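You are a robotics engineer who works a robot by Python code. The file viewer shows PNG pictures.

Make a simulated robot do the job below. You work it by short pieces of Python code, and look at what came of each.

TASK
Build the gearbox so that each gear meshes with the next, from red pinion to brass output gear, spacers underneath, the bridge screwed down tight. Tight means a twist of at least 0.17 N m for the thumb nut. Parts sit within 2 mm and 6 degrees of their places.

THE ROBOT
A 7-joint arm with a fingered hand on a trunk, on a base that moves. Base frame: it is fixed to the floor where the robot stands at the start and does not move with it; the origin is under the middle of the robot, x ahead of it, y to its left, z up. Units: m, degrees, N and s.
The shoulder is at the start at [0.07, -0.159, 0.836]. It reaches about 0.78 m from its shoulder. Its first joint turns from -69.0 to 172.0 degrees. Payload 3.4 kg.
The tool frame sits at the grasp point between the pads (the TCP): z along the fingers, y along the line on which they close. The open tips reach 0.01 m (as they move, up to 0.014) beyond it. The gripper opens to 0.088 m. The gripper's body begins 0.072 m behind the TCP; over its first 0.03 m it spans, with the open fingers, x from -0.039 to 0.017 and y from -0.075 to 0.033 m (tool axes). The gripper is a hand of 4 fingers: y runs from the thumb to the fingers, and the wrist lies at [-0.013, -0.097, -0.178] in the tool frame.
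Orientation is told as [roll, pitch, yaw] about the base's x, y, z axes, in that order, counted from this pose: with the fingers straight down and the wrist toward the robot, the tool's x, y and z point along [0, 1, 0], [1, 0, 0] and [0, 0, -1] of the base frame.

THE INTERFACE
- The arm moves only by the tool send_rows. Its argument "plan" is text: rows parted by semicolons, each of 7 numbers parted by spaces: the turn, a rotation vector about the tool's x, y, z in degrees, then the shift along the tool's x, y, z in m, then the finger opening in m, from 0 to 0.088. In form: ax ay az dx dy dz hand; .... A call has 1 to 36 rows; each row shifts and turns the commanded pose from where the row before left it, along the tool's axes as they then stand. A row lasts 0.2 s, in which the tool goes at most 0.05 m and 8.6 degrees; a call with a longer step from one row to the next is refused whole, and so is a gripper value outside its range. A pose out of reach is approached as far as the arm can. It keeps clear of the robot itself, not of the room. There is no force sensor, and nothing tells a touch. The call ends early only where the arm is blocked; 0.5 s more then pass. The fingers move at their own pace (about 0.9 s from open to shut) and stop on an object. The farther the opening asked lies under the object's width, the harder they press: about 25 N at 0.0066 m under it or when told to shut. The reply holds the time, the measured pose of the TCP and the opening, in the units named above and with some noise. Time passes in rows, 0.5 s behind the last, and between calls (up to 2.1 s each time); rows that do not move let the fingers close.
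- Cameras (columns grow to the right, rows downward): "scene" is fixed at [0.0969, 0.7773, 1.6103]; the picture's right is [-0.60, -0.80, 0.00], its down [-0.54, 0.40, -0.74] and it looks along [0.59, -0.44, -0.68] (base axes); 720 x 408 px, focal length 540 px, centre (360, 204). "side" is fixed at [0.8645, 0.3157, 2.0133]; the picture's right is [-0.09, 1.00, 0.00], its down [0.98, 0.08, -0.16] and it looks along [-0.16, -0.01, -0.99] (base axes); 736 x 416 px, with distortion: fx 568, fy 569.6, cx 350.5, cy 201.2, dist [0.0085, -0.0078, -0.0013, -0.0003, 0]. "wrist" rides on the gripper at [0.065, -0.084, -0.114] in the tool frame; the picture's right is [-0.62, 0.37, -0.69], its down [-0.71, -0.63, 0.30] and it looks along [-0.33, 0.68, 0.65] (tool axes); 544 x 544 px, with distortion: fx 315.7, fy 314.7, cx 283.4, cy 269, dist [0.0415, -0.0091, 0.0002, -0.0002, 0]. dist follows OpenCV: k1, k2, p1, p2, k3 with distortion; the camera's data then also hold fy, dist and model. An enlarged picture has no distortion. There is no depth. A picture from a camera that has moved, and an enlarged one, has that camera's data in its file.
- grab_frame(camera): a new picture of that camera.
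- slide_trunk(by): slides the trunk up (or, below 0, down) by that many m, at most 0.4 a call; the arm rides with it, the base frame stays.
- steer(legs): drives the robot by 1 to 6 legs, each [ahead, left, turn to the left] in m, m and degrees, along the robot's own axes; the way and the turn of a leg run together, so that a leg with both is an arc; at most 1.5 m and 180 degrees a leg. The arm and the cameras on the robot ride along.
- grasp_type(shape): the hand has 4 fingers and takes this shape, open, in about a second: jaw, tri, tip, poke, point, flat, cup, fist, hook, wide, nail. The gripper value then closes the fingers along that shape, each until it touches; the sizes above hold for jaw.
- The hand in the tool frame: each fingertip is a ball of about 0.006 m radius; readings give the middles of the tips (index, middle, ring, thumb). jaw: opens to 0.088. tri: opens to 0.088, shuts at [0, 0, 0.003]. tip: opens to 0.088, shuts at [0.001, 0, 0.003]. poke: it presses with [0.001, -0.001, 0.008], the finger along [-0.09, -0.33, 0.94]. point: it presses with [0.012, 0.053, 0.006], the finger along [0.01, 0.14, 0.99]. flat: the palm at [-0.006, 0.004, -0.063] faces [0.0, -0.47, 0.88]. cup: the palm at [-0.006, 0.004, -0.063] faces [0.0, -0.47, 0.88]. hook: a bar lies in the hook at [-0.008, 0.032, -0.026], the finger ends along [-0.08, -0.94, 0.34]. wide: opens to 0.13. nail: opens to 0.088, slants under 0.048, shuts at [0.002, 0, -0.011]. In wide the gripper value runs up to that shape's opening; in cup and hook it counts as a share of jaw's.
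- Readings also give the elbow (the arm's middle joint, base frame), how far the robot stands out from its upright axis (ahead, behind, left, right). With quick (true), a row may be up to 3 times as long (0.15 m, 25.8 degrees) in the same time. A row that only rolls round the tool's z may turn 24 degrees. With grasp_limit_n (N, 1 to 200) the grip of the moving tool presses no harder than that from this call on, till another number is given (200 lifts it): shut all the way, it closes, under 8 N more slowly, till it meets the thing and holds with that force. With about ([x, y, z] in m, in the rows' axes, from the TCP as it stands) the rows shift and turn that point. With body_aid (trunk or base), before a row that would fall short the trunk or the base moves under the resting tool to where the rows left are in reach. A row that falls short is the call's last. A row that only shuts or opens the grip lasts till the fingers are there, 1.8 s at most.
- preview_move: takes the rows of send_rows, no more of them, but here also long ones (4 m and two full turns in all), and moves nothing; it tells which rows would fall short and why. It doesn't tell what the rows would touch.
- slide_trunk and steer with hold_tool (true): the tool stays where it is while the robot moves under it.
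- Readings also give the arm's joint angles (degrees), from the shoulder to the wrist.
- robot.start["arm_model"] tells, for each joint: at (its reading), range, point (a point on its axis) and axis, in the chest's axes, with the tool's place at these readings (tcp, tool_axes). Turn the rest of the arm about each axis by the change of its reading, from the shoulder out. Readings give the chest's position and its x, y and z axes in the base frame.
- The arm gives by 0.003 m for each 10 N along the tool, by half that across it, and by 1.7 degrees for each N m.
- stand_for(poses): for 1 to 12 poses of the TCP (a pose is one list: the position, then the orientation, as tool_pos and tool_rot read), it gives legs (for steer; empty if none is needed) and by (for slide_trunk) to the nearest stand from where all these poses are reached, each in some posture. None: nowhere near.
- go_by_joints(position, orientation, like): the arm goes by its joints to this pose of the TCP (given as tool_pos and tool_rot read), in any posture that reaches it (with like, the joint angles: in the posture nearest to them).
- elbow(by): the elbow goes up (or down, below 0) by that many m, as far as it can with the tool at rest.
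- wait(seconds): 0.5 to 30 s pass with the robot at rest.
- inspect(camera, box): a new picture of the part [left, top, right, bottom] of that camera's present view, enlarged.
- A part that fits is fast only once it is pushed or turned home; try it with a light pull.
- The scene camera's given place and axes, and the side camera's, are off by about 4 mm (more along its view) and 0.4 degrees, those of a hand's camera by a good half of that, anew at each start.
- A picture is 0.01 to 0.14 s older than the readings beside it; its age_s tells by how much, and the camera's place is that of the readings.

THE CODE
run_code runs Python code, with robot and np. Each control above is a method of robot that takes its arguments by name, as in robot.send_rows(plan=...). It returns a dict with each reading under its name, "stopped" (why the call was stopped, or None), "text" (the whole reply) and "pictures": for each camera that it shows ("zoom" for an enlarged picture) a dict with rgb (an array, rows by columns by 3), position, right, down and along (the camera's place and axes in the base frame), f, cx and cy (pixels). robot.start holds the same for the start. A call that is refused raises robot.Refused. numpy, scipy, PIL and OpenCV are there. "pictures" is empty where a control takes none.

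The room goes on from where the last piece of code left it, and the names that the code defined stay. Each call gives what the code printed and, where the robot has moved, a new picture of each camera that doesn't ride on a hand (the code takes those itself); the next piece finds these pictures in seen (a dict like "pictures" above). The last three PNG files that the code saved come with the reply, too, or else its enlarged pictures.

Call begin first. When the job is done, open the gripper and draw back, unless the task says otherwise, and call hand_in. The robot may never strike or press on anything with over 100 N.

Request:
begin()

```text
The code runs in /workdir/runs/start0.
time: 0.0
tool_pos: [0.5862, -0.2158, 1.0404]
tool_rot: [0.1, 0.0, 0.0]
finger_gap: 0.0874
shape: jaw
fingertips: [[0.0052, 0.0489, 0.0024], [-0.0086, 0.0501, 0.0028], [-0.0227, 0.0506, -0.0002], [0.0, -0.0495, 0.0014]]
joint angles: [144.3, 4.6, -11.0, 23.1, 9.2, -84.4, -8.6]
elbow: [0.254, -0.1862, 1.0438]
trunk travel left (down, up): [-0.458, 0.382]
robot x, y, heading: [-0.0, 0.0011, -0.1]
stands out: [0.65, 0.225, 0.221, 0.267]
chest position: [0.0017, -0.0008, 0.8356]
chest axes: [[1.0, 0.0, -0.0007], [0.0, 1.0, 0.001], [0.0007, -0.001, 1.0]]
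at 0 s; pictures: scene, side
```

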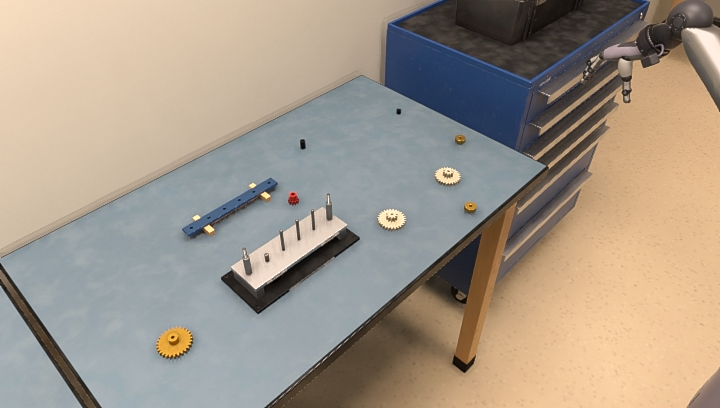

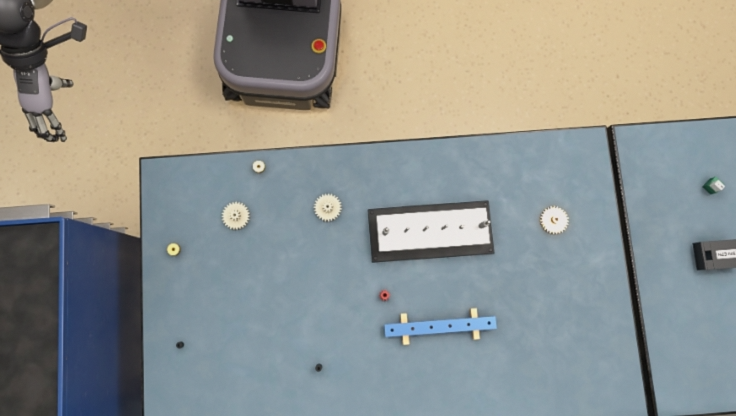

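```python
print(robot.start.keys())
print(robot.start['text'])
print(robot.start['arm_model'])
for k,v in robot.start['pictures'].items():
    print(k,{a:b for a,b in v.items() if a!='rgb'})
from PIL import Image
import cv2
def save(p,name):
    Image.fromarray(np.asarray(p['rgb']).astype(np.uint8)).save(name)
r=robot.inspect(camera='scene',box=[200,170,380,320]); save(r['pictures']['zoom'],'a.png'); print(r['text']); print({a:b for a,b in r['pictures']['zoom'].items() if a!='rgb'}, r['pictures']['zoom']['rgb'].shape)
r=robot.inspect(camera='side',box=[355,180,515,280]); save(r['pictures']['zoom'],'b.png')
r=robot.inspect(camera='scene',box=[360,120,500,240]); save(r['pictures']['zoom'],'c.png')
```

```text
dict_keys(['stopped', 'text', 'time', 'tool_pos', 'tool_rot', 'finger_gap', 'shape', 'fingertips', 'joint angles', 'elbow', 'trunk travel left (down, up)', 'robot x, y, heading', 'stands out', 'chest position', 'chest axes', 'pictures', 'arm_model'])
time: 0.0
tool_pos: [0.5862, -0.2158, 1.0404]
tool_rot: [0.1, 0.0, 0.0]
finger_gap: 0.0874
shape: jaw
fingertips: [[0.0052, 0.0489, 0.0024], [-0.0086, 0.0501, 0.0028], [-0.0227, 0.0506, -0.0002], [0.0, -0.0495, 0.0014]]
joint angles: [144.3, 4.6, -11.0, 23.1, 9.2, -84.4, -8.6]
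elbow: [0.254, -0.1862, 1.0438]
trunk travel left (down, up): [-0.458, 0.382]
robot x, y, heading: [-0.0, 0.0011, -0.1]
stands out: [0.65, 0.225, 0.221, 0.267]
chest position: [0.0017, -0.0008, 0.8356]
chest axes: [[1.0, 0.0, -0.0007], [0.0, 1.0, 0.001], [0.0007, -0.001, 1.0]]
{'at': [144.28, 4.6, -11.01, 23.15, 9.18, -84.35, -8.56], 'range': [[-66.0, 170.0], [-23.0, 147.0], [-147.0, 147.0], [2.0, 144.0], [-164.0, 164.0], [-115.0, 115.0], [-172.0, 172.0]], 'point': [[0.0694, -0.0913, 0.0004], [0.0694, -0.158, 0.0005], [0.1182, -0.1646, 0.0684], [0.2545, -0.1856, 0.2103], [0.3194, -0.1953, 0.2829], [0.4872, -0.2248, 0.3851], [0.5204, -0.2248, 0.3413]], 'axis': [[0.0, -1.0, 0.001], [0.8123, -0.0006, -0.5833], [0.5814, -0.0793, 0.8097], [0.201, 0.9784, -0.0485], [0.8445, -0.148, 0.5147], [-0.1192, -0.9889, -0.0888], [0.6026, -0.001, -0.798]], 'slides': [False, False, False, False, False, False, False], 'tcp': [0.5843, -0.2124, 0.2074], 'tool_axes': [[0.0004, 1.0, -0.0009], [1.0, -0.0004, 0.001], [0.001, -0.0009, -1.0]]}
scene {'position': array([0.0969, 0.7773, 1.6103]), 'right': array([-0.5985, -0.8011,  0.    ]), 'down': array([-0.5416,  0.4047, -0.7368]), 'along': array([ 0.5902, -0.441 , -0.6761]), 'f': 540.2, 'cx': 360.0, 'cy': 204.0, 'age_s': 0.046}
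wrist {'position': array([ 0.5025, -0.1498,  1.1566]), 'right': array([ 0.3687, -0.6208,  0.6918]), 'down': array([-0.6305, -0.7139, -0.3046]), 'along': array([ 0.683 , -0.3239, -0.6547]), 'f': 315.7, 'cx': 283.4, 'cy': 269.0, 'fy': 314.7, 'dist': array([ 0.0415, -0.0091,  0.0002, -0.0002,  0.    ]), 'model': 'radial', 'age_s': 0.048}
side {'position': array([0.8645, 0.3157, 2.0133]), 'right': array([-0.0859,  0.9963,  0.    ]), 'down': array([ 0.9833,  0.0848, -0.1613]), 'along': array([-0.1607, -0.0139, -0.9869]), 'f': 568.0, 'cx': 350.5, 'cy': 201.2, 'fy': 569.6, 'dist': array([ 0.0085, -0.0078, -0.0013, -0.0003,  0.    ]), 'model': 'radial', 'age_s': 0.042}
2.72 times; it has an f, cx and cy of its own
{'position': array([0.0969, 0.7773, 1.6103]), 'right': array([-0.5985, -0.8011,  0.    ]), 'down': array([-0.5416,  0.4047, -0.7368]), 'along': array([ 0.5902, -0.441 , -0.6761]), 'f': 1469.3, 'cx': 550.4, 'cy': 92.5, 'age_s': 0.046} (408, 720, 3)
at 0 s; pictures: a.png, b.png, c.png
```

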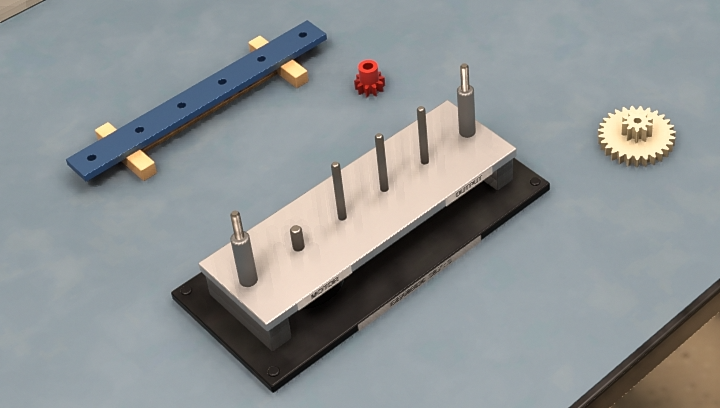

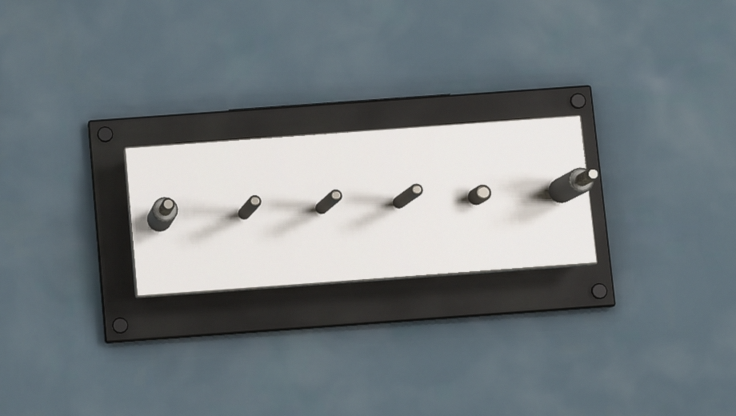

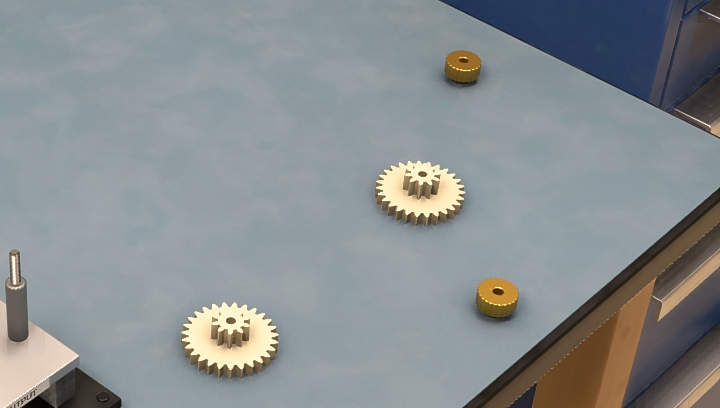

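```python
def zoom(cam,cx,cy,f=6):
    W,H={'scene':(720,408),'side':(736,416),'wrist':(544,544)}[cam]
    w,h=W/f,H/f
    l=min(max(cx-w/2,0),W-w); t=min(max(cy-h/2,0),H-h)
    return robot.inspect(camera=cam,box=[l,t,l+w,t+h])['pictures']['zoom']
items={'brass':((174,342),(554,220)),'pinion':((293,198),(384,295)),'gA':((392,218),(327,207)),'gB':((447,176),(235,215)),'n1':((470,207),(258,166)),'n2':((460,139),(173,249)),'s1':((303,144),(319,367)),'s2':((398,111),(180,344))}
Z={}
for k,(a,b) in items.items():
    Z[k]=(zoom('scene',*a),zoom('side',*b))
def crop(p,s=300):
    h,w=p['rgb'].shape[:2]
    return p['rgb'][h//2-s//2:h//2+s//2,w//2-s//2:w//2+s//2]
ks=list(items)
for i in range(2):
    im=np.vstack([np.hstack([crop(Z[k][j]) for k in ks[4*i:4*i+4]]) for j in range(2)])
    Image.fromarray(im.astype(np.uint8)).save(f'z{i}.png')
for k in ks: print(k,[(p['f'],p['cx'],p['cy']) for p in Z[k]])
```

```text
brass [(3241.1, 1476.0, -624.0), (3409.5, -852.8, 94.9)]
pinion [(3241.1, 762.0, 240.0), (3409.7, 166.7, -353.7)]
gA [(3241.1, 168.0, 120.0), (3409.7, 508.9, 173.0)]
gB [(3241.1, -162.0, 372.0), (3412.1, 1061.2, 124.9)]
n1 [(3241.1, -300.0, 186.0), (3412.1, 923.1, 418.3)]
n2 [(3241.1, -240.0, 594.0), (3413.7, 1433.4, -78.6)]
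s1 [(3241.1, 702.0, 564.0), (3409.7, 556.9, -784.9)]
s2 [(3241.1, 132.0, 762.0), (3413.7, 1391.4, -647.9)]
at 0 s; pictures: z0.png, z1.png
```

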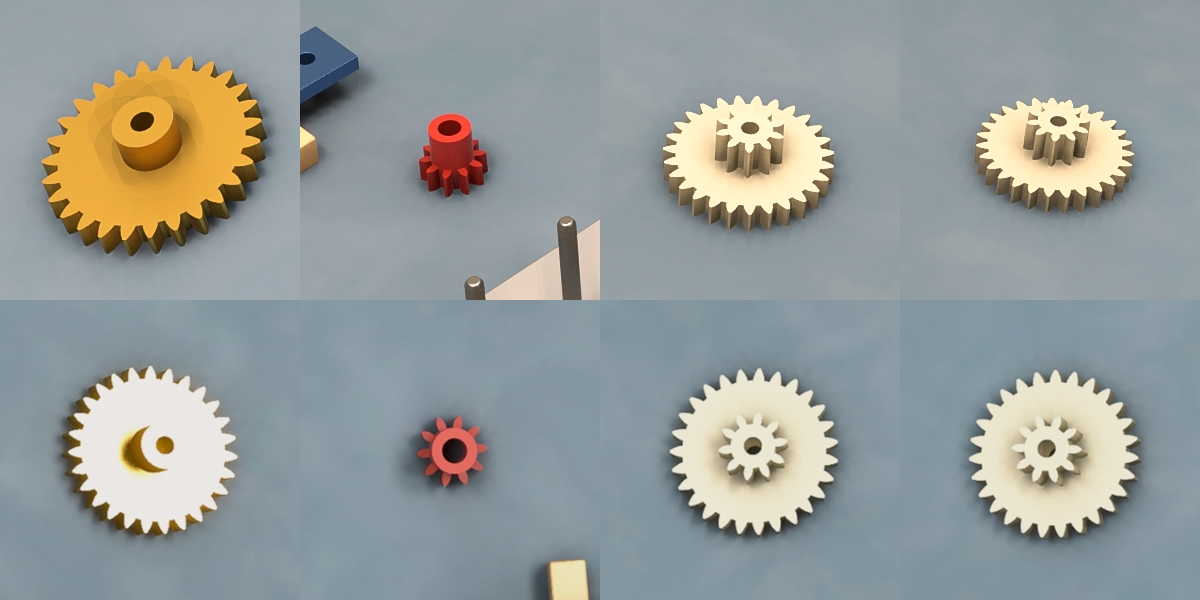

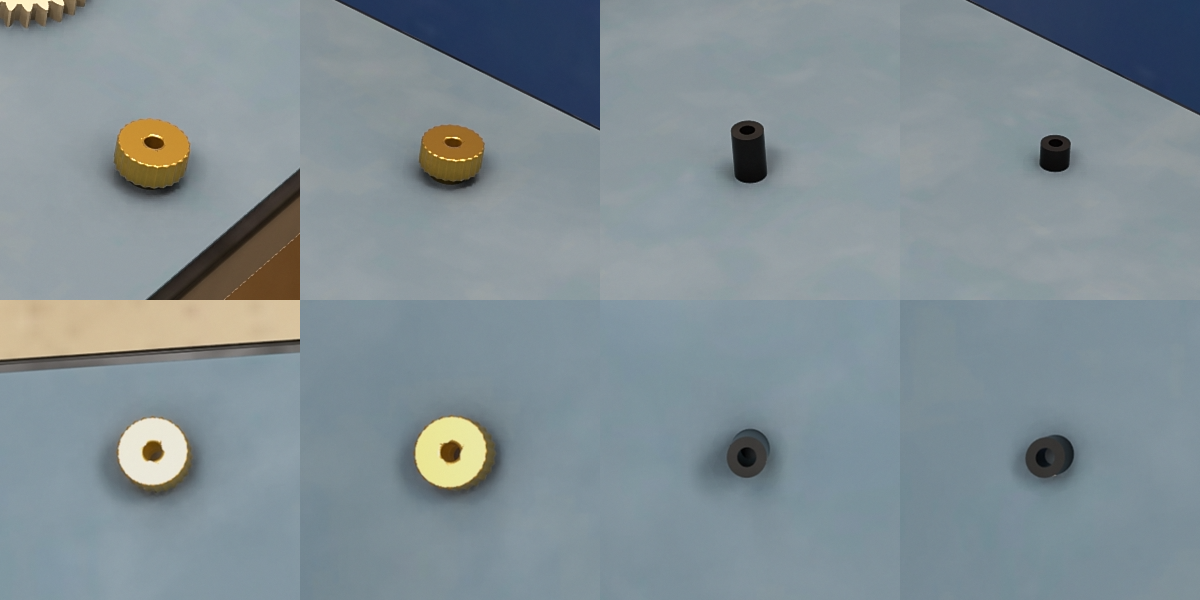

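```python
def ray(p,u,v):
    fy=p.get('fy',p['f'])
    x,y=(u-p['cx'])/p['f'],(v-p['cy'])/fy
    if p.get('dist') is not None:
        K=np.array([[p['f'],0,p['cx']],[0,fy,p['cy']],[0,0,1]])
        x,y=cv2.undistortPoints(np.array([[[u,v]]],float),K,np.array(p['dist'],float))[0,0]
    d=np.array(p['right'])*x+np.array(p['down'])*y+np.array(p['along'])
    return np.array(p['position'],float),d/np.linalg.norm(d)
def proj(p,P):
    P=np.asarray(P,float)-p['position']
    c=np.stack([P@p['right'],P@p['down'],P@p['along']],-1)
    x,y=c[...,0]/c[...,2],c[...,1]/c[...,2]
    if p.get('dist') is not None:
        k1,k2,p1,p2,k3=p['dist']; r2=x*x+y*y; s=1+k1*r2+k2*r2*r2+k3*r2**3
        x,y=x*s+2*p1*x*y+p2*(r2+2*x*x), y*s+p1*(r2+2*y*y)+2*p2*x*y
    return np.stack([x*p['f']+p['cx'],y*p.get('fy',p['f'])+p['cy']],-1)
def tri(rays):
    A=np.zeros((3,3));b=np.zeros(3)
    for o,d in rays:
        M=np.eye(3)-np.outer(d,d);A+=M;b+=M@o
    X=np.linalg.solve(A,b)
    return X,[np.linalg.norm(np.cross(X-o,d)) for o,d in rays]
def onz(p,u,v,z):
    o,d=ray(p,u,v);return o+d*(z-o[2])/d[2]
np.set_printoptions(precision=4,suppress=True,linewidth=160)
px={'brass':((142,121),(165,145)),'pinion':((150,127),(154.5,150.5)),'gA':((150,127.5),(152.5,145.5)),'gB':((158,121),(146,148.5)),'n1':((154,142),(152.5,151)),'n2':((153,142),(150.5,151.5)),'s1':((147.5,130),(146.5,157)),'s2':((155.5,143),(145,157))}
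P0={}
for k,(a,b) in px.items():
    X,e=tri([ray(Z[k][0],a[0]+210,a[1]+54),ray(Z[k][1],b[0]+218,b[1]+58)])
    P0[k]=X;print(k,X,np.round(e,4))
B1=zoom('scene',260,270);B2=zoom('scene',315,222);B3=zoom('side',435,230)
save(B1,'a.png');save(B2,'b.png');save(B3,'c.png')
```

```text
brass [0.6777 0.7221 0.8605] [0.0002 0.0002]
pinion [0.8598 0.3834 0.861 ] [0.0009 0.0009]
gA [0.6909 0.253  0.8575] [0.0001 0.0001]
gB [0.7248 0.064  0.8556] [0.0001 0.0001]
n1 [0.6183 0.1012 0.851 ] [0.0002 0.0002]
n2 [ 0.8053 -0.0536  0.8496] [0. 0.]
s1 [1.0119 0.2642 0.8586] [0.0011 0.0011]
s2 [ 0.9934 -0.0175  0.8451] [0.0006 0.0006]
at 0 s; pictures: a.png, b.png, c.png
```

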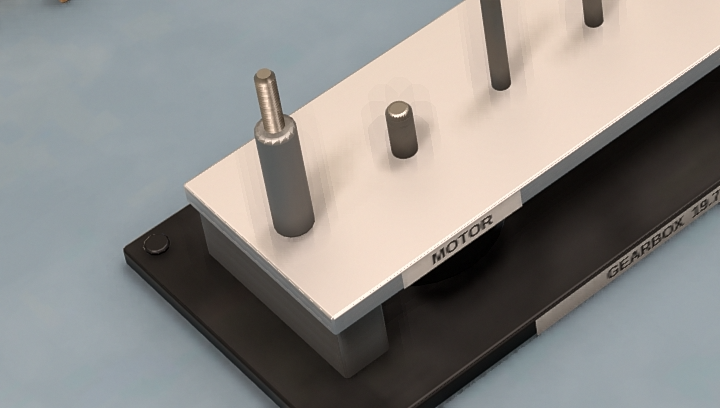

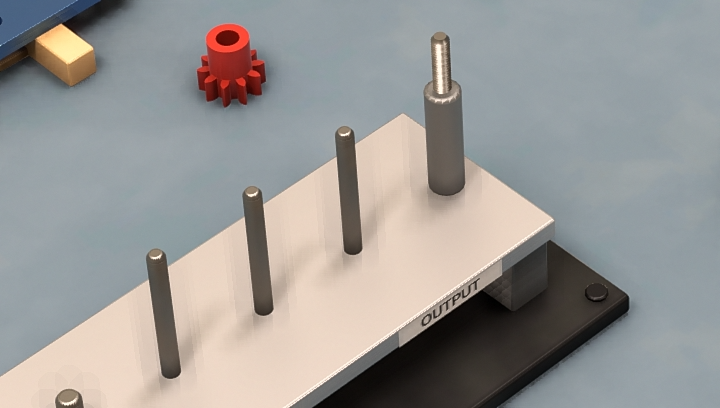

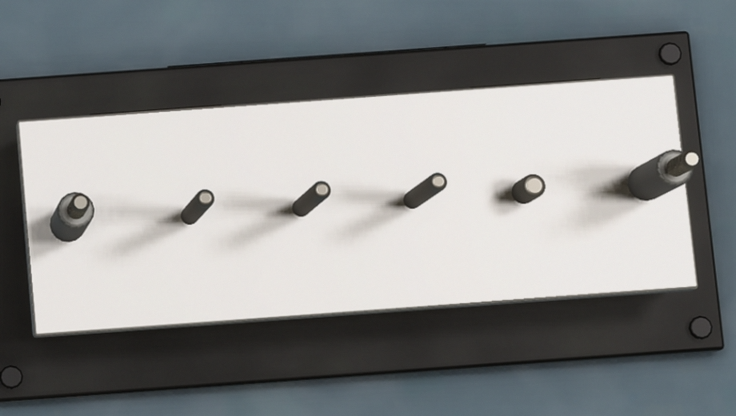

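```python
pts={'postM':((B1,264,74),(691.5,159)),'motor':((B1,399,108),(534,185)),'p1':((B2,156,254),(439,180)),'p2':((B2,252,191),(322,188.5)),'p3':((B2,344.5,131),(206,197)),'postO':((B2,440,37),(80.5,202)),
'cM_near':((B1,334,319),(673,75)),'cM_far':((B1,185,186),(697,287)),'cO_far':((B2,403,114),(36,335)),'cO_near':((B2,554,220),(18,122))}
for k,((p,u,v),b) in pts.items():
    X,e=tri([ray(p,u,v),ray(B3,*b)]);P0[k]=X;print(k,X,np.round(e,4))
B4=zoom('scene',230,207);B5=zoom('side',440,327)
save(B4,'a.png');save(B5,'b.png')
print(robot.grab_frame(camera='wrist')['pictures'].keys())
w=robot.grab_frame(camera='wrist')['pictures']['wrist'];save(w,'c.png')
```

```text
postM [0.707  0.5647 0.9443] [0.0007 0.0007]
motor [0.7133 0.5244 0.898 ] [0.0007 0.0007]
p1 [0.7187 0.4878 0.931 ] [0.0008 0.0008]
p2 [0.7246 0.4509 0.9307] [0.0007 0.0007]
p3 [0.7305 0.4141 0.9304] [0.0007 0.0007]
postO [0.737  0.3736 0.9429] [0.0007 0.0007]
cM_near [0.6696 0.5725 0.8793] [0.0006 0.0006]
cM_far [0.7402 0.5838 0.8792] [0.0007 0.0007]
cO_far [0.7749 0.3658 0.8777] [0.0007 0.0007]
cO_near [0.7042 0.3545 0.8775] [0.0004 0.0004]
dict_keys(['wrist'])
at 0 s; pictures: a.png, b.png, c.png
```

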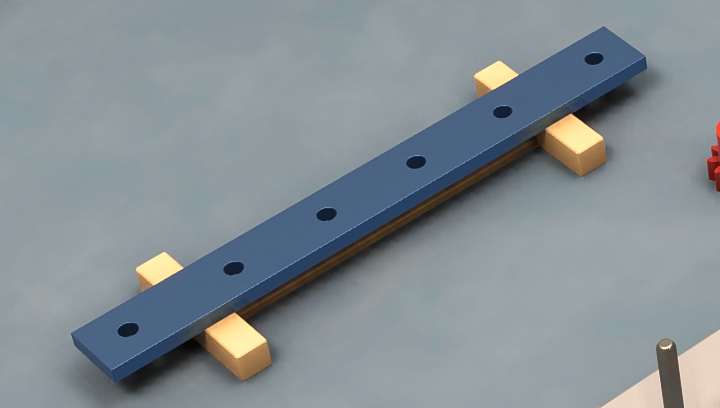

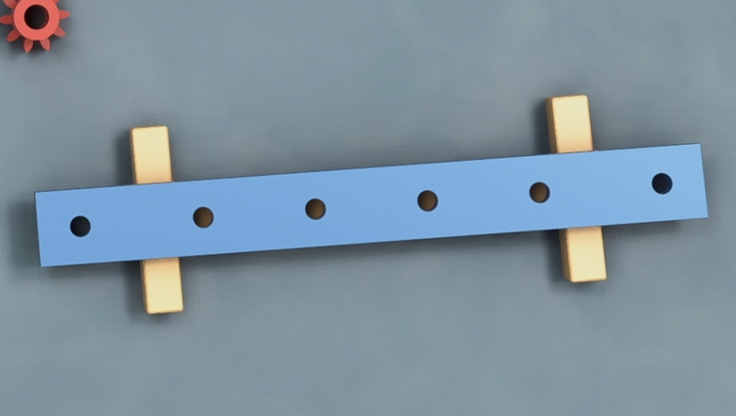

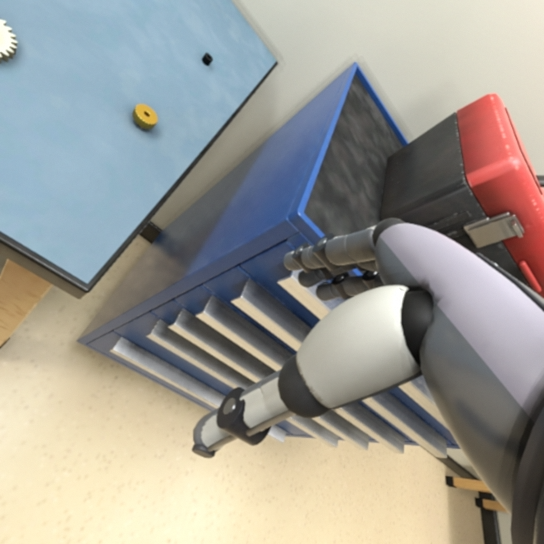

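```python
import time,datetime
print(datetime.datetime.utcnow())
a=[(128,330),(233.5,268.5),(326.5,214.5),(416,162),(502.5,112),(593.5,59)]
b=[(662,183.5),(539.5,192.5),(427.5,201),(315.5,209),(203,217),(80.5,226)]
BH=[]
for i in range(6):
    X,e=tri([ray(B4,*a[i]),ray(B5,*b[i])]);BH.append(X);print(X,np.round(e,4))
BH=np.array(BH);print(np.linalg.norm(np.diff(BH,axis=0),axis=1))
for sh in ['tri','tip','nail','jaw']:
    r=robot.grasp_type(shape=sh);print(sh,r['finger_gap'],r['fingertips'])
    for g in [0.06,0.04,0.024,0.014,0.0]:
        r=robot.send_rows(plan=f'0 0 0 0 0 0 {g}')
        print('  ',g,r['finger_gap'],r['fingertips'])
print(r['text'],r['pictures'].keys())
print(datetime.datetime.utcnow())
```

```text
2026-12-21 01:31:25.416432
[0.8965 0.5945 0.8581] [0.0008 0.0008]
[0.9029 0.5542 0.8578] [0.0008 0.0008]
[0.9088 0.5174 0.8575] [0.0009 0.0009]
[0.9146 0.4805 0.8575] [0.0009 0.0009]
[0.9204 0.4436 0.857 ] [0.0009 0.0009]
[0.9268 0.4034 0.8567] [0.0009 0.0009]
[0.0408 0.0373 0.0373 0.0373 0.0407]
tri 0.0864 [[0.0072, 0.049, 0.0012], [-0.0069, 0.0494, 0.0028], [-0.0209, -0.0063, -0.0423], [0.0, -0.0495, 0.0014]]
   0.06 0.0614 [[0.0071, 0.0362, 0.0029], [-0.0071, 0.0355, 0.0037], [-0.0206, -0.0063, -0.0468], [-0.0003, -0.0359, 0.0029]]
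   0.04 0.0376 [[0.0074, 0.0262, 0.0031], [-0.0076, 0.0261, 0.0029], [-0.0207, -0.006, -0.046], [-0.0006, -0.0258, 0.0035]]
   0.024 0.0221 [[0.007, 0.0177, 0.0041], [-0.0069, 0.0183, 0.004], [-0.0207, -0.006, -0.046], [0.0, -0.0191, 0.0029]]
   0.014 0.0132 [[0.0064, 0.0122, 0.0032], [-0.0069, 0.0121, 0.003], [-0.0214, -0.0054, -0.047], [0.0001, -0.0109, 0.0012]]
   0.0 0.0002 [[0.007, -0.0007, 0.002], [-0.008, 0.0008, 0.0011], [-0.0208, -0.0059, -0.0494], [0.0002, 0.0035, 0.0005]]
tip 0.0784 [[0.0013, 0.0453, 0.0035], [-0.0073, -0.0028, -0.0393], [-0.0209, -0.0058, -0.0471], [-0.0001, -0.045, 0.0022]]
   0.06 0.0609 [[-0.0002, 0.0354, 0.0038], [-0.0067, -0.0031, -0.0399], [-0.0206, -0.0057, -0.0461], [0.0003, -0.0358, 0.0032]]
   0.04 0.0396 [[-0.0002, 0.0251, 0.0026], [-0.0067, -0.0031, -0.0399], [-0.0199, -0.0063, -0.0479], [-0.0001, -0.0251, 0.0023]]
   0.024 0.0213 [[0.0016, 0.0182, 0.0041], [-0.0076, -0.0024, -0.0389], [-0.0212, -0.006, -0.0462], [0.0004, -0.0182, 0.0021]]
   0.014 0.0122 [[0.0, 0.0118, 0.0042], [-0.0076, -0.0024, -0.0389], [-0.0202, -0.0065, -0.0465], [-0.0005, -0.0129, 0.0033]]
   0.0 0.0 [[0.0035, -0.011, -0.0015], [-0.007, -0.0022, -0.0433], [-0.0208, -0.0059, -0.0506], [-0.0045, 0.0064, -0.0017]]
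nail 0.0786 [[-0.0004, 0.0447, 0.0033], [-0.0074, -0.0029, -0.0401], [-0.0214, -0.0054, -0.0469], [0.0002, -0.0484, 0.0018]]
   0.06 0.0599 [[-0.0001, 0.035, -0.0024], [-0.0074, -0.0029, -0.0401], [-0.0207, -0.0056, -0.0458], [-0.0004, -0.0362, -0.0045]]
   0.04 0.041 [[0.0, 0.0262, -0.0097], [-0.008, -0.0031, -0.0388], [-0.0209, -0.006, -0.0468], [0.0014, -0.0273, -0.0113]]
   0.024 0.0239 [[0.0015, 0.0186, -0.0106], [-0.0068, -0.0027, -0.0404], [-0.0209, -0.006, -0.0468], [0.0005, -0.0177, -0.012]]
   0.014 0.0133 [[0.0025, 0.0119, -0.0116], [-0.0068, -0.0027, -0.0404], [-0.0209, -0.006, -0.0468], [0.0023, -0.0136, -0.0118]]
   0.0 0.0 [[0.0041, 0.0013, -0.0109], [-0.0069, -0.0028, -0.042], [-0.021, -0.0056, -0.048], [0.0027, -0.0048, -0.012]]
jaw 0.0791 [[0.0044, 0.0456, 0.0027], [-0.0084, 0.0416, 0.0035], [-0.0235, 0.0462, 0.0012], [0.0003, -0.0452, 0.0021]]
   0.06 0.061 [[0.0048, 0.036, 0.004], [-0.0092, 0.0359, 0.0034], [-0.0235, 0.0357, -0.0002], [0.0008, -0.037, 0.0025]]
   0.04 0.0407 [[0.0051, 0.0259, 0.0033], [-0.0081, 0.0262, 0.0028], [-0.0229, 0.0274, 0.0002], [0.0002, -0.0269, 0.001]]
   0.024 0.0243 [[0.0044, 0.0171, 0.0028], [-0.0093, 0.0182, 0.0033], [-0.0233, 0.0178, -0.0003], [-0.0002, -0.0176, 0.0023]]
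   0.014 0.0128 [[0.0047, 0.0127, 0.0039], [-0.0084, 0.0122, 0.0023], [-0.0225, 0.0136, -0.0005], [-0.0001, -0.0133, 0.0023]]
   0.0 0.0001 [[0.0048, 0.0025, 0.003], [-0.006, 0.003, 0.0033], [-0.0232, 0.0027, -0.0003], [-0.0008, -0.0004, 0.0007]]
time: 29.4
tool_pos: [0.5839, -0.2129, 1.0418]
tool_rot: [0.1, 0.1, 0.0]
finger_gap: 0.0001
shape: jaw
fingertips: [[0.0048, 0.0025, 0.003], [-0.006, 0.003, 0.0033], [-0.0232, 0.0027, -0.0003], [-0.0008, -0.0004, 0.0007]]
joint angles: [144.4, 4.5, -11.0, 23.1, 9.2, -84.6, -8.4]
elbow: [0.2546, -0.184, 1.0442]
joints allow a turn about the tool's z of: [30.0, 0.0]
trunk travel left (down, up): [-0.458, 0.382]
robot x, y, heading: [-0.0, 0.0011, -0.1]
stands out: [0.623, 0.225, 0.221, 0.266]
chest position: [0.0017, -0.0008, 0.8356]
chest axes: [[1.0, 0.0, -0.0007], [0.0, 1.0, 0.001], [0.0007, -0.001, 1.0]] dict_keys([])
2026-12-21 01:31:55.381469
at 29 s; pictures: scene, side
```

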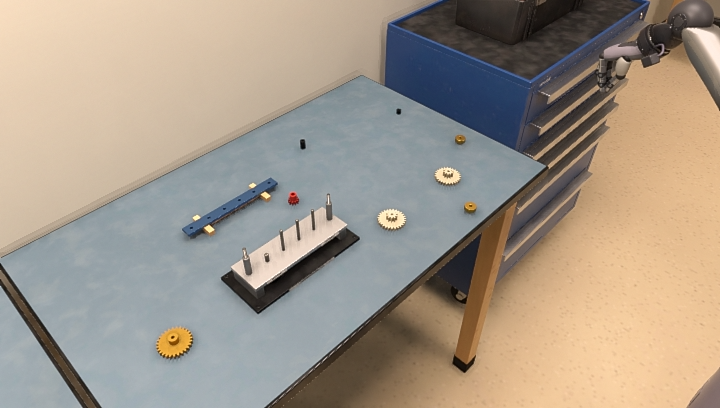

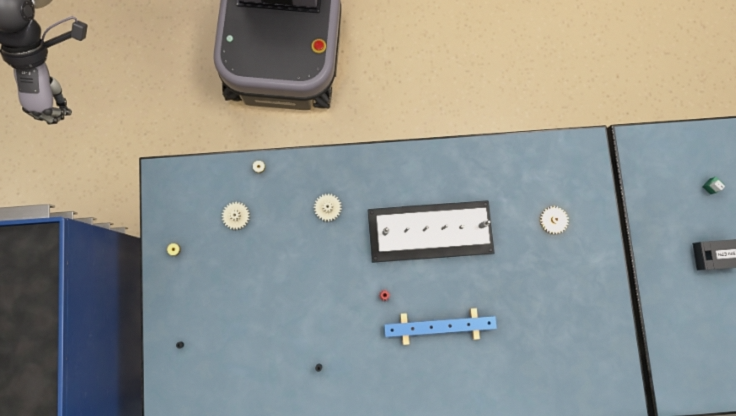

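```python
r=robot.grasp_type(shape='tri')
for i in range(8):
    r=robot.wait(seconds=0.5);print(r['time'],r['tool_pos'],r['tool_rot'],r['joint angles'],r['robot x, y, heading'],r['chest position'])
for i in range(4):
    w=robot.grab_frame(camera='wrist');print(w.keys() if i==0 else '',w['pictures']['wrist']['position'],w['pictures']['wrist']['along'])
print(w['text'])
S=robot.start['pictures']['side'];C=robot.start['pictures']['scene']
for n,(a,b) in {'corner near':((548,167),(140,157))}.items():
    print(n,tri([ray(C,*a),ray(S,*b)]))
for u,v in [(140,157),(607,126),(218,80),(225,102),(330,108),(338,70)]:
    print(onz(S,u,v,0.835),onz(S,u,v,0.3),onz(S,u,v,0.1))
for name,poses in {'all gearbox':[[0.707,0.565,0.96,0,0,9],[0.737,0.374,0.96,0,0,9],[0.713,0.524,0.89,0,0,9]],
 'all':[[0.707,0.565,0.96,0,0,9],[0.737,0.374,0.96,0,0,9],[0.713,0.524,0.89,0,0,9],[1.012,0.264,0.85,0,0,9],[0.91,0.5,0.85,0,0,9],[0.678,0.722,0.85,0,0,9],[0.618,0.1,0.85,0,0,9]],
 's2':[[0.993,-0.018,0.845,0,0,9],[1.012,0.264,0.85,0,0,9]]}.items():
    print(name,robot.stand_for(poses=poses)['text'])
```

```text
30.9 [0.5839, -0.2129, 1.0419] [0.1, 0.1, 0.0] [144.4, 4.5, -11.0, 23.1, 9.2, -84.6, -8.4] [-0.0, 0.0011, -0.1] [0.0017, -0.0008, 0.8356]
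31.4 [0.5839, -0.2129, 1.0418] [0.1, 0.1, 0.0] [144.4, 4.5, -11.0, 23.1, 9.2, -84.6, -8.4] [-0.0, 0.0011, -0.1] [0.0017, -0.0008, 0.8356]
31.9 [0.5839, -0.2129, 1.0418] [0.1, 0.1, 0.0] [144.4, 4.5, -11.0, 23.1, 9.2, -84.6, -8.4] [-0.0, 0.0011, -0.1] [0.0017, -0.0008, 0.8356]
32.5 [0.5839, -0.2129, 1.0419] [0.1, 0.1, 0.0] [144.4, 4.5, -11.0, 23.1, 9.2, -84.6, -8.4] [-0.0, 0.0011, -0.1] [0.0017, -0.0008, 0.8356]
33.0 [0.5839, -0.2129, 1.0419] [0.1, 0.1, 0.0] [144.4, 4.5, -11.0, 23.1, 9.2, -84.6, -8.4] [-0.0, 0.0011, -0.1] [0.0017, -0.0008, 0.8356]
33.5 [0.5839, -0.2129, 1.0419] [0.1, 0.1, 0.0] [144.4, 4.5, -11.0, 23.1, 9.2, -84.6, -8.4] [-0.0, 0.0011, -0.1] [0.0017, -0.0008, 0.8356]
34.0 [0.5839, -0.2129, 1.0418] [0.1, 0.1, 0.0] [144.4, 4.5, -11.0, 23.1, 9.2, -84.6, -8.4] [-0.0, 0.0011, -0.1] [0.0017, -0.0008, 0.8356]
34.5 [0.5839, -0.2129, 1.0419] [0.1, 0.1, 0.0] [144.4, 4.5, -11.0, 23.1, 9.2, -84.6, -8.4] [-0.0, 0.0011, -0.1] [0.0017, -0.0008, 0.8356]
dict_keys(['stopped', 'text', 'taken', 'pictures']) [ 0.5013 -0.1492  1.1558] [ 0.6829 -0.3233 -0.6549]
 [ 0.5013 -0.1492  1.1558] [ 0.6829 -0.3233 -0.6549]
 [ 0.5013 -0.1492  1.1558] [ 0.6829 -0.3233 -0.6549]
 [ 0.5013 -0.1492  1.1558] [ 0.6829 -0.3233 -0.6549]
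taken
corner near (array([ 0.6174, -0.1544,  0.8322]), [np.float64(0.0017852114641351985), np.float64(0.001785211464135141)])
[ 0.6167 -0.1548  0.835 ] [ 0.5042 -0.3684  0.3   ] [ 0.4621 -0.4483  0.1   ]
[0.4633 0.8333 0.835 ] [0.2812 1.0683 0.3   ] [0.2131 1.1562 0.1   ]
[ 0.4322 -0.0108  0.835 ] [ 0.236 -0.159  0.3  ] [ 0.1626 -0.2144  0.1   ]
[0.4803 0.0103 0.835 ] [ 0.3058 -0.1283  0.3   ] [ 0.2406 -0.1801  0.1   ]
[0.474  0.2376 0.835 ] [0.2967 0.2021 0.3   ] [0.2304 0.1888 0.1   ]
[0.3869 0.2471 0.835 ] [0.17  0.216 0.3  ] [0.0889 0.2043 0.1   ]
all gearbox legs: [[0.3, 0.45, 0.0]]
by: 0.0
all legs: [[0.3, 0.375, 0.0], [0.0, 0.0, 30.0]]
by: 0.1
s2 legs: [[0.45, 0.225, 0.0]]
by: 0.2
at 34 s; pictures: scene, side
```

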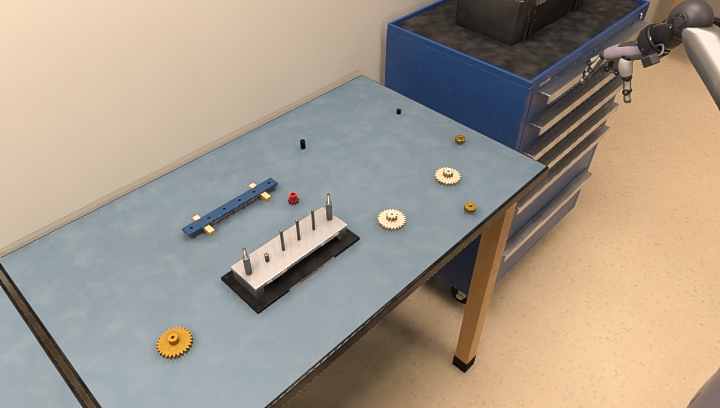

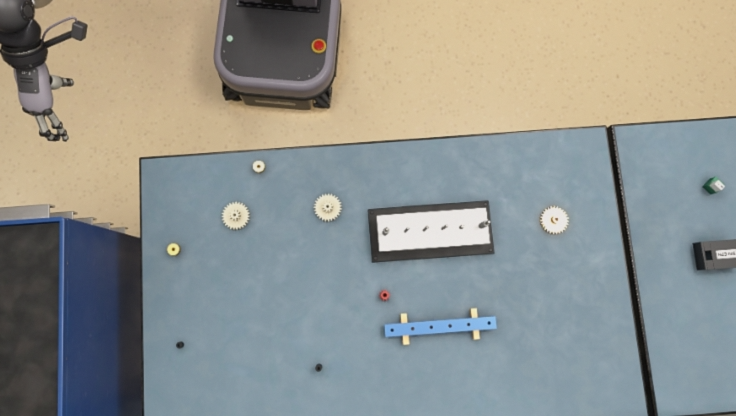

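```python
from scipy.spatial.transform import Rotation as Rot
from scipy.optimize import least_squares
R0=np.array([[0,1,0],[1,0,0],[0,0,-1.]]).T
def Rof(rpy): return Rot.from_euler('xyz',rpy,degrees=True).as_matrix()@R0
def rpyof(R): return Rot.from_matrix(R@R0.T).as_euler('xyz',degrees=True)
class St: pass
st=St(); st.r=r; st.g=0.088; st.log=[]
def sync(r=None):
    if r is None: r=robot.wait(seconds=0.5)
    st.r=r; st.p=np.array(r['tool_pos'],float); st.R=Rof(r['tool_rot']); return r
def show(r=None):
    r=r or st.r
    print('t',r['time'],'pos',r['tool_pos'],'rot',r['tool_rot'],'gap',r['finger_gap'],'| cmd',st.p.round(4),rpyof(st.R).round(1),'| q',r['joint angles'],'elb',r['elbow'],'stop',r['stopped'])
def rows_to(p0,R0_,p,R,g,step=0.03,astep=6):
    rv=Rot.from_matrix(R0_.T@R).as_rotvec(degrees=True)
    n=int(max(1,np.ceil(np.linalg.norm(p-p0)/step-1e-9),np.ceil(np.linalg.norm(rv)/astep-1e-9)))
    out=[];Rc=R0_.copy();d=(p-p0)/n;dR=Rot.from_rotvec(rv/n,degrees=True).as_matrix()
    for i in range(n):
        out.append(list(rv/n)+list(Rc.T@d)+[g]);Rc=Rc@dR
    return out
def plan(rows): return '; '.join(' '.join(f'{x:.6f}' for x in w) for w in rows)
def send(rows,**kw):
    for i in range(0,len(rows),36):
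        r=robot.send_rows(plan=plan(rows[i:i+36]),**kw); st.r=r
        if r['stopped']:
            print('STOPPED',r['text']); sync(r); raise RuntimeError('stopped')
    return r
def move(p=None,rpy=None,g=None,step=0.03,astep=6,R=None,v=True,**kw):
    p=st.p if p is None else np.array(p,float)
    R=(st.R if rpy is None else Rof(rpy)) if R is None else R
    if g is not None: st.g=g
    r=send(rows_to(st.p,st.R,p,R,st.g,step,astep),**kw)
    st.p=p.copy();st.R=R.copy()
    st.log.append((st.p.copy(),st.R.copy(),r))
    if v: show(r)
    return r
def rel(d,**kw): return move(st.p+np.array(d,float),**kw)
AM=robot.start['arm_model']
def fk(q):
    T=np.eye(4);pts=[]
    for i in range(7):
        a=np.array(AM['axis'][i]);a/=np.linalg.norm(a);p=np.array(AM['point'][i])
        pts.append(T[:3,:3]@p+T[:3,3])
        M=np.eye(4);M[:3,:3]=Rot.from_rotvec(a*np.radians(q[i]-AM['at'][i])).as_matrix();M[:3,3]=p-M[:3,:3]@p
        T=T@M
    return T[:3,:3]@np.array(AM['tcp'])+T[:3,3],T[:3,:3]@np.array(AM['tool_axes']).T,np.array(pts)
r=robot.slide_trunk(by=0.25);sync(r);show()
print(robot.preview_move(plan=plan(rows_to(st.p,st.R,np.array([0.45,-0.15,1.15]),Rof([0,0,0]),0.06)))['text'])
```

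```text
t 37.9 pos [0.5852, -0.214, 1.2921] rot [0.1, 0.1, 0.0] gap 0.0882 | cmd [ 0.5852 -0.214   1.2921] [ 0.1  0.1 -0. ] | q [144.5, 4.4, -11.5, 23.6, 9.7, -84.3, -8.6] elb [0.2537, -0.1859, 1.2942] stop None
every row is in reach
fingertips at the last pose, as now bent (base frame): [[0.5, -0.143, 1.148], [0.5, -0.158, 1.147], [0.444, -0.171, 1.196], [0.4, -0.15, 1.149]]
at 38 s; pictures: scene, side
```

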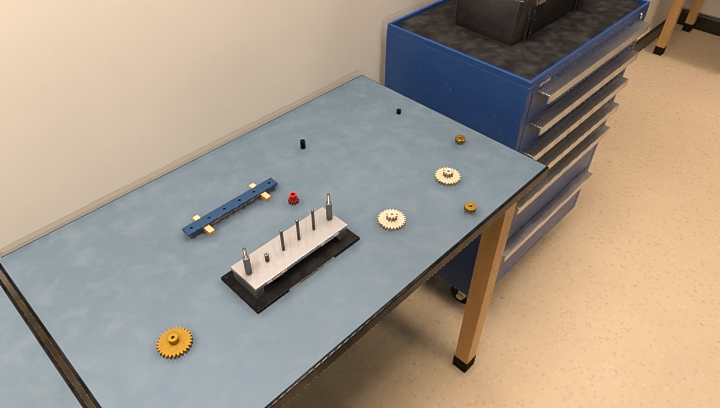

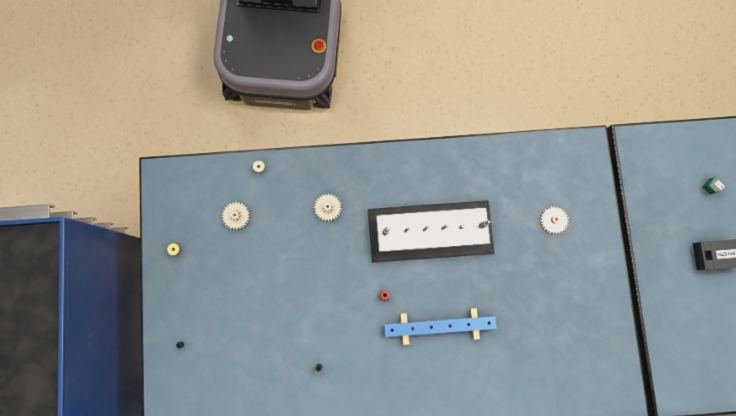

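```python
move([0.5,-0.15,1.15],[0,0,0],g=0.06)
r=robot.steer(legs=[[0.0,0.5,0],[0.0,0,9],[0.18,0,0]]);sync(r);print(r['text'])
```

```text
t 41.3 pos [0.4969, -0.151, 1.15] rot [0.1, -0.1, -0.1] gap 0.0614 | cmd [ 0.5  -0.15  1.15] [0. 0. 0.] | q [148.1, 48.7, 62.0, 100.7, -78.5, -76.0, 47.3] elb [0.1889, -0.3491, 1.2505] stop None
time: 46.6
tool_pos: [0.6872, 0.4706, 1.1491]
tool_rot: [0.1, 0.0, 9.9]
finger_gap: 0.0614
shape: tri
fingertips: [[0.0074, 0.0352, 0.0037], [-0.007, 0.0341, 0.0031], [-0.0207, -0.0064, -0.0466], [0.0001, -0.0371, 0.0033]]
joint angles: [148.0, 48.8, 62.0, 100.7, -78.4, -76.0, 47.2]
elbow: [0.4216, 0.2185, 1.2506]
trunk travel left (down, up): [-0.708, 0.132]
robot x, y, heading: [0.1714, 0.5323, 10.0]
stands out: [0.556, 0.246, 0.25, 0.429]
chest position: [0.173, 0.5306, 1.0853]
chest axes: [[0.9847, 0.1742, -0.0001], [-0.1742, 0.9847, 0.0013], [0.0003, -0.0012, 1.0]]
at 47 s; pictures: scene, side
```

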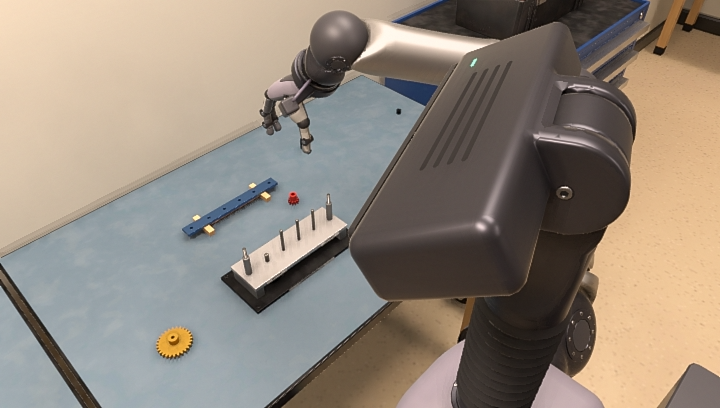

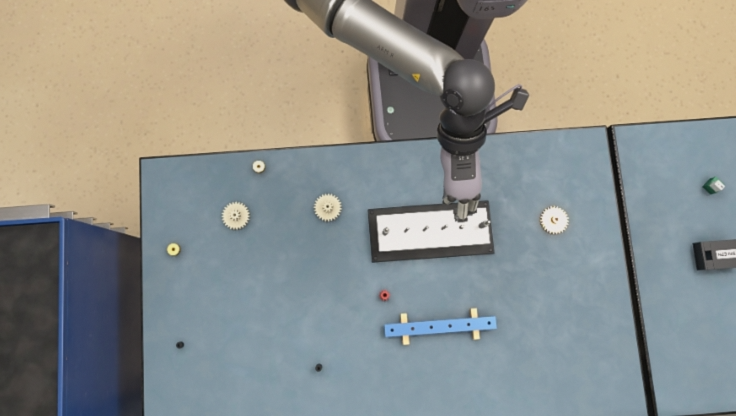

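```python
move([0.725,0.45,1.0],[0,0,9.2],g=0.06)
def wrist(): return robot.grab_frame(camera='wrist')['pictures']['wrist']
w=wrist();save(w,'a.png')
def campose_tool(w,p,R):
    Rc=np.array([w['right'],w['down'],w['along']]).T
    return R.T@(w['position']-p), R.T@Rc
print(campose_tool(w,st.p,st.R)); print(campose_tool(w,np.array(st.r['tool_pos']),Rof(st.r['tool_rot'])))
for k in ['postM','motor','p1','p2','p3','postO']: print(k,proj(w,P0[k]))
z=zoom('wrist',*proj(w,P0['p2']),f=3);save(z,'b.png');print({a:b for a,b in z.items() if a!='rgb'})
```

```text
t 48.4 pos [0.7243, 0.4502, 1.0003] rot [0.2, 0.1, 9.5] gap 0.0614 | cmd [0.725 0.45  1.   ] [0.  0.  9.2] | q [136.9, 54.7, 50.4, 110.1, -95.8, -58.7, 55.5] elb [0.4412, 0.1999, 1.2048] stop None
(array([ 0.0652, -0.085 , -0.1154]), array([[-0.6204, -0.7162, -0.3195],
       [ 0.3713, -0.6271,  0.6848],
       [-0.6908,  0.3063,  0.655 ]]))
(array([ 0.0658, -0.0842, -0.1147]), array([[-0.62  , -0.7139, -0.3254],
       [ 0.3668, -0.6303,  0.6843],
       [-0.6936,  0.3049,  0.6527]]))
postM [ 36.445  190.4294]
motor [ 80.9678 278.5697]
p1 [148.9435 307.2131]
p2 [193.9541 347.4928]
p3 [233.2724 383.2546]
postO [284.3134 418.4466]
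{'position': array([0.6307, 0.5008, 1.1154]), 'right': array([ 0.4657, -0.5531,  0.6908]), 'down': array([-0.5045, -0.8072, -0.3063]), 'along': array([ 0.7271, -0.2059, -0.655 ]), 'f': 953.6, 'cx': 538.7, 'cy': 36.9, 'age_s': 0.033}
at 48 s; pictures: scene, side, a.png, b.png
```

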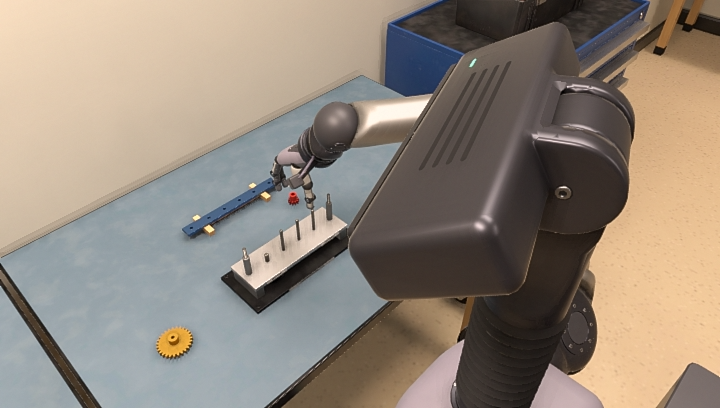

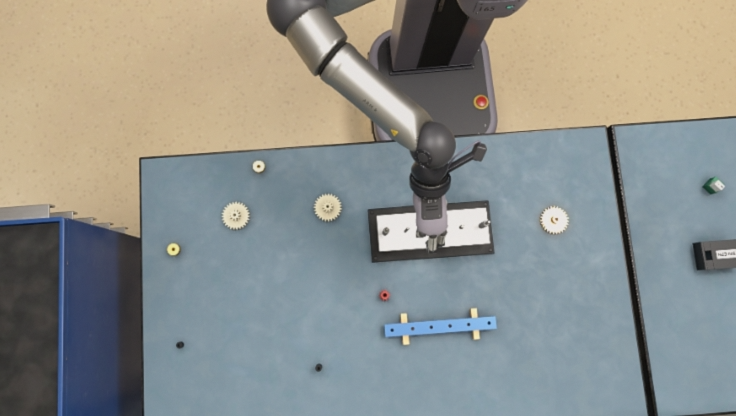

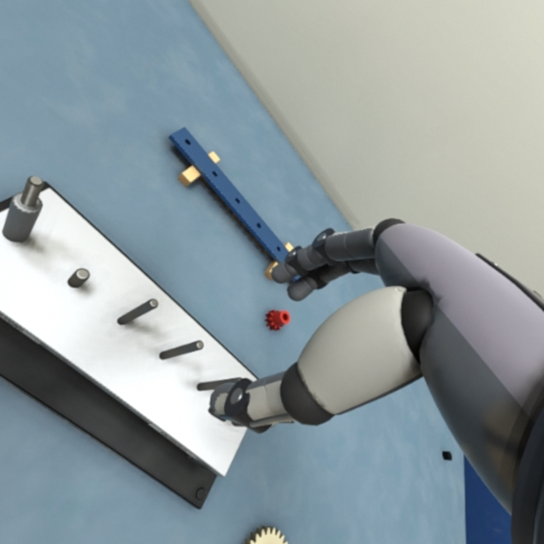

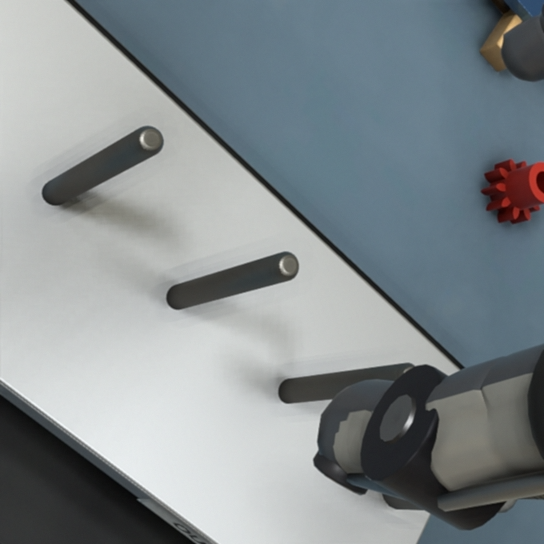

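```python
import pickle
def wz(w,P,f=6):
    u,v=proj(w,P); return zoom('wrist',u,v,f)
def wtiles(w,pts,f=4):
    out=[];done=[]
    for P in pts:
        u,v=proj(w,P)
        if not(0<u<544 and 0<v<544): continue
        if any(max(abs(u-a),abs(v-b))<544/f/2*0.6 for a,b in done): continue
        done.append((u,v)); out.append(zoom('wrist',u,v,f))
    return out
gpts=[P0[k]-[0,0,0.02] for k in ['postM','motor','p1','p2','p3','postO']]+[P0[k] for k in ['cM_near','cM_far','cO_far','cO_near']]
CAL=[]
t0=time.time()
for p,yaw in [([0.74,0.45,1.0],9.2),([0.76,0.40,1.01],-25),([0.72,0.42,1.0],-50),([0.76,0.49,1.01],45),([0.76,0.50,1.0],75),([0.78,0.42,1.06],9.2)]:
    pv=robot.preview_move(plan=plan(rows_to(st.p,st.R,np.array(p),Rof([0,0,yaw]),st.g)))['text']
    if not pv.startswith('every row'): print(pv);continue
    move(p,[0,0,yaw]); sync_r=robot.wait(seconds=0.5)
    w=wrist(); CAL.append(dict(w=w,tiles=wtiles(w,gpts),p=st.p.copy(),R=st.R.copy(),r=sync_r))
    print(campose_tool(w,st.p,st.R)[0],campose_tool(w,np.array(sync_r['tool_pos']),Rof(sync_r['tool_rot']))[0],len(CAL[-1]['tiles']),time.time()-t0)
im=np.vstack([np.hstack([CAL[min(3*j+i,len(CAL)-1)]['w']['rgb'] for i in range(3)]) for j in range(2)])
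Image.fromarray(im).save('a.png')
```

```text
t 49.0 pos [0.739, 0.4513, 1.0013] rot [0.2, 0.2, 9.5] gap 0.0614 | cmd [0.74 0.45 1.  ] [0.  0.  9.2] | q [135.4, 52.6, 50.6, 106.1, -94.4, -57.4, 53.5] elb [0.4457, 0.2086, 1.2072] stop None
[ 0.0644 -0.0847 -0.1147] [ 0.0638 -0.0838 -0.1129] 7 11.571156740188599
t 51.3 pos [0.7604, 0.3991, 1.0118] rot [0.1, -0.1, -24.8] gap 0.0614 | cmd [0.76 0.4  1.01] [  0.   0. -25.] | q [136.1, 47.2, 47.9, 99.6, -98.8, -73.2, 82.2] elb [0.4547, 0.2279, 1.2201] stop None
[ 0.0637 -0.0829 -0.1152] [ 0.065  -0.083  -0.1134] 5 22.101523399353027
t 53.3 pos [0.7202, 0.4181, 1.0005] rot [-0.3, 0.3, -49.9] gap 0.0614 | cmd [0.72 0.42 1.  ] [  0.   0. -50.] | q [136.1, 38.9, 47.6, 102.4, -92.8, -87.9, 111.1] elb [0.4642, 0.2595, 1.2364] stop None
[ 0.0656 -0.0805 -0.1148] [ 0.0658 -0.0828 -0.1143] 5 32.01680088043213
t 57.6 pos [0.7613, 0.4897, 1.0086] rot [0.2, 0.3, 45.1] gap 0.0614 | cmd [0.76 0.49 1.01] [ 0.  0. 45.] | q [122.2, 49.7, 63.7, 89.7, -69.8, -52.7, 0.2] elb [0.4782, 0.2271, 1.1802] stop None
[ 0.0626 -0.0812 -0.1131] [ 0.0643 -0.0822 -0.114 ] 5 43.1355676651001
t 59.5 pos [0.7607, 0.5012, 1.0] rot [0.2, -0.1, 75.3] gap 0.0614 | cmd [0.76 0.5  1.  ] [ 0.  0. 75.] | q [111.7, 45.4, 73.1, 75.3, -51.2, -64.1, -42.3] elb [0.5003, 0.2488, 1.1571] stop None
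[ 0.0617 -0.0853 -0.1139] [ 0.0628 -0.086  -0.114 ] 6 53.79046320915222
t 62.7 pos [0.7812, 0.4178, 1.0615] rot [0.2, -0.1, 9.1] gap 0.0614 | cmd [0.78 0.42 1.06] [0.  0.  9.2] | q [135.1, 50.4, 55.4, 89.9, -84.5, -61.9, 37.4] elb [0.4516, 0.2169, 1.2126] stop None
[ 0.0626 -0.0834 -0.1163] [ 0.065  -0.0843 -0.1148] 4 62.837204694747925
at 63 s; pictures: scene, side, a.png
```

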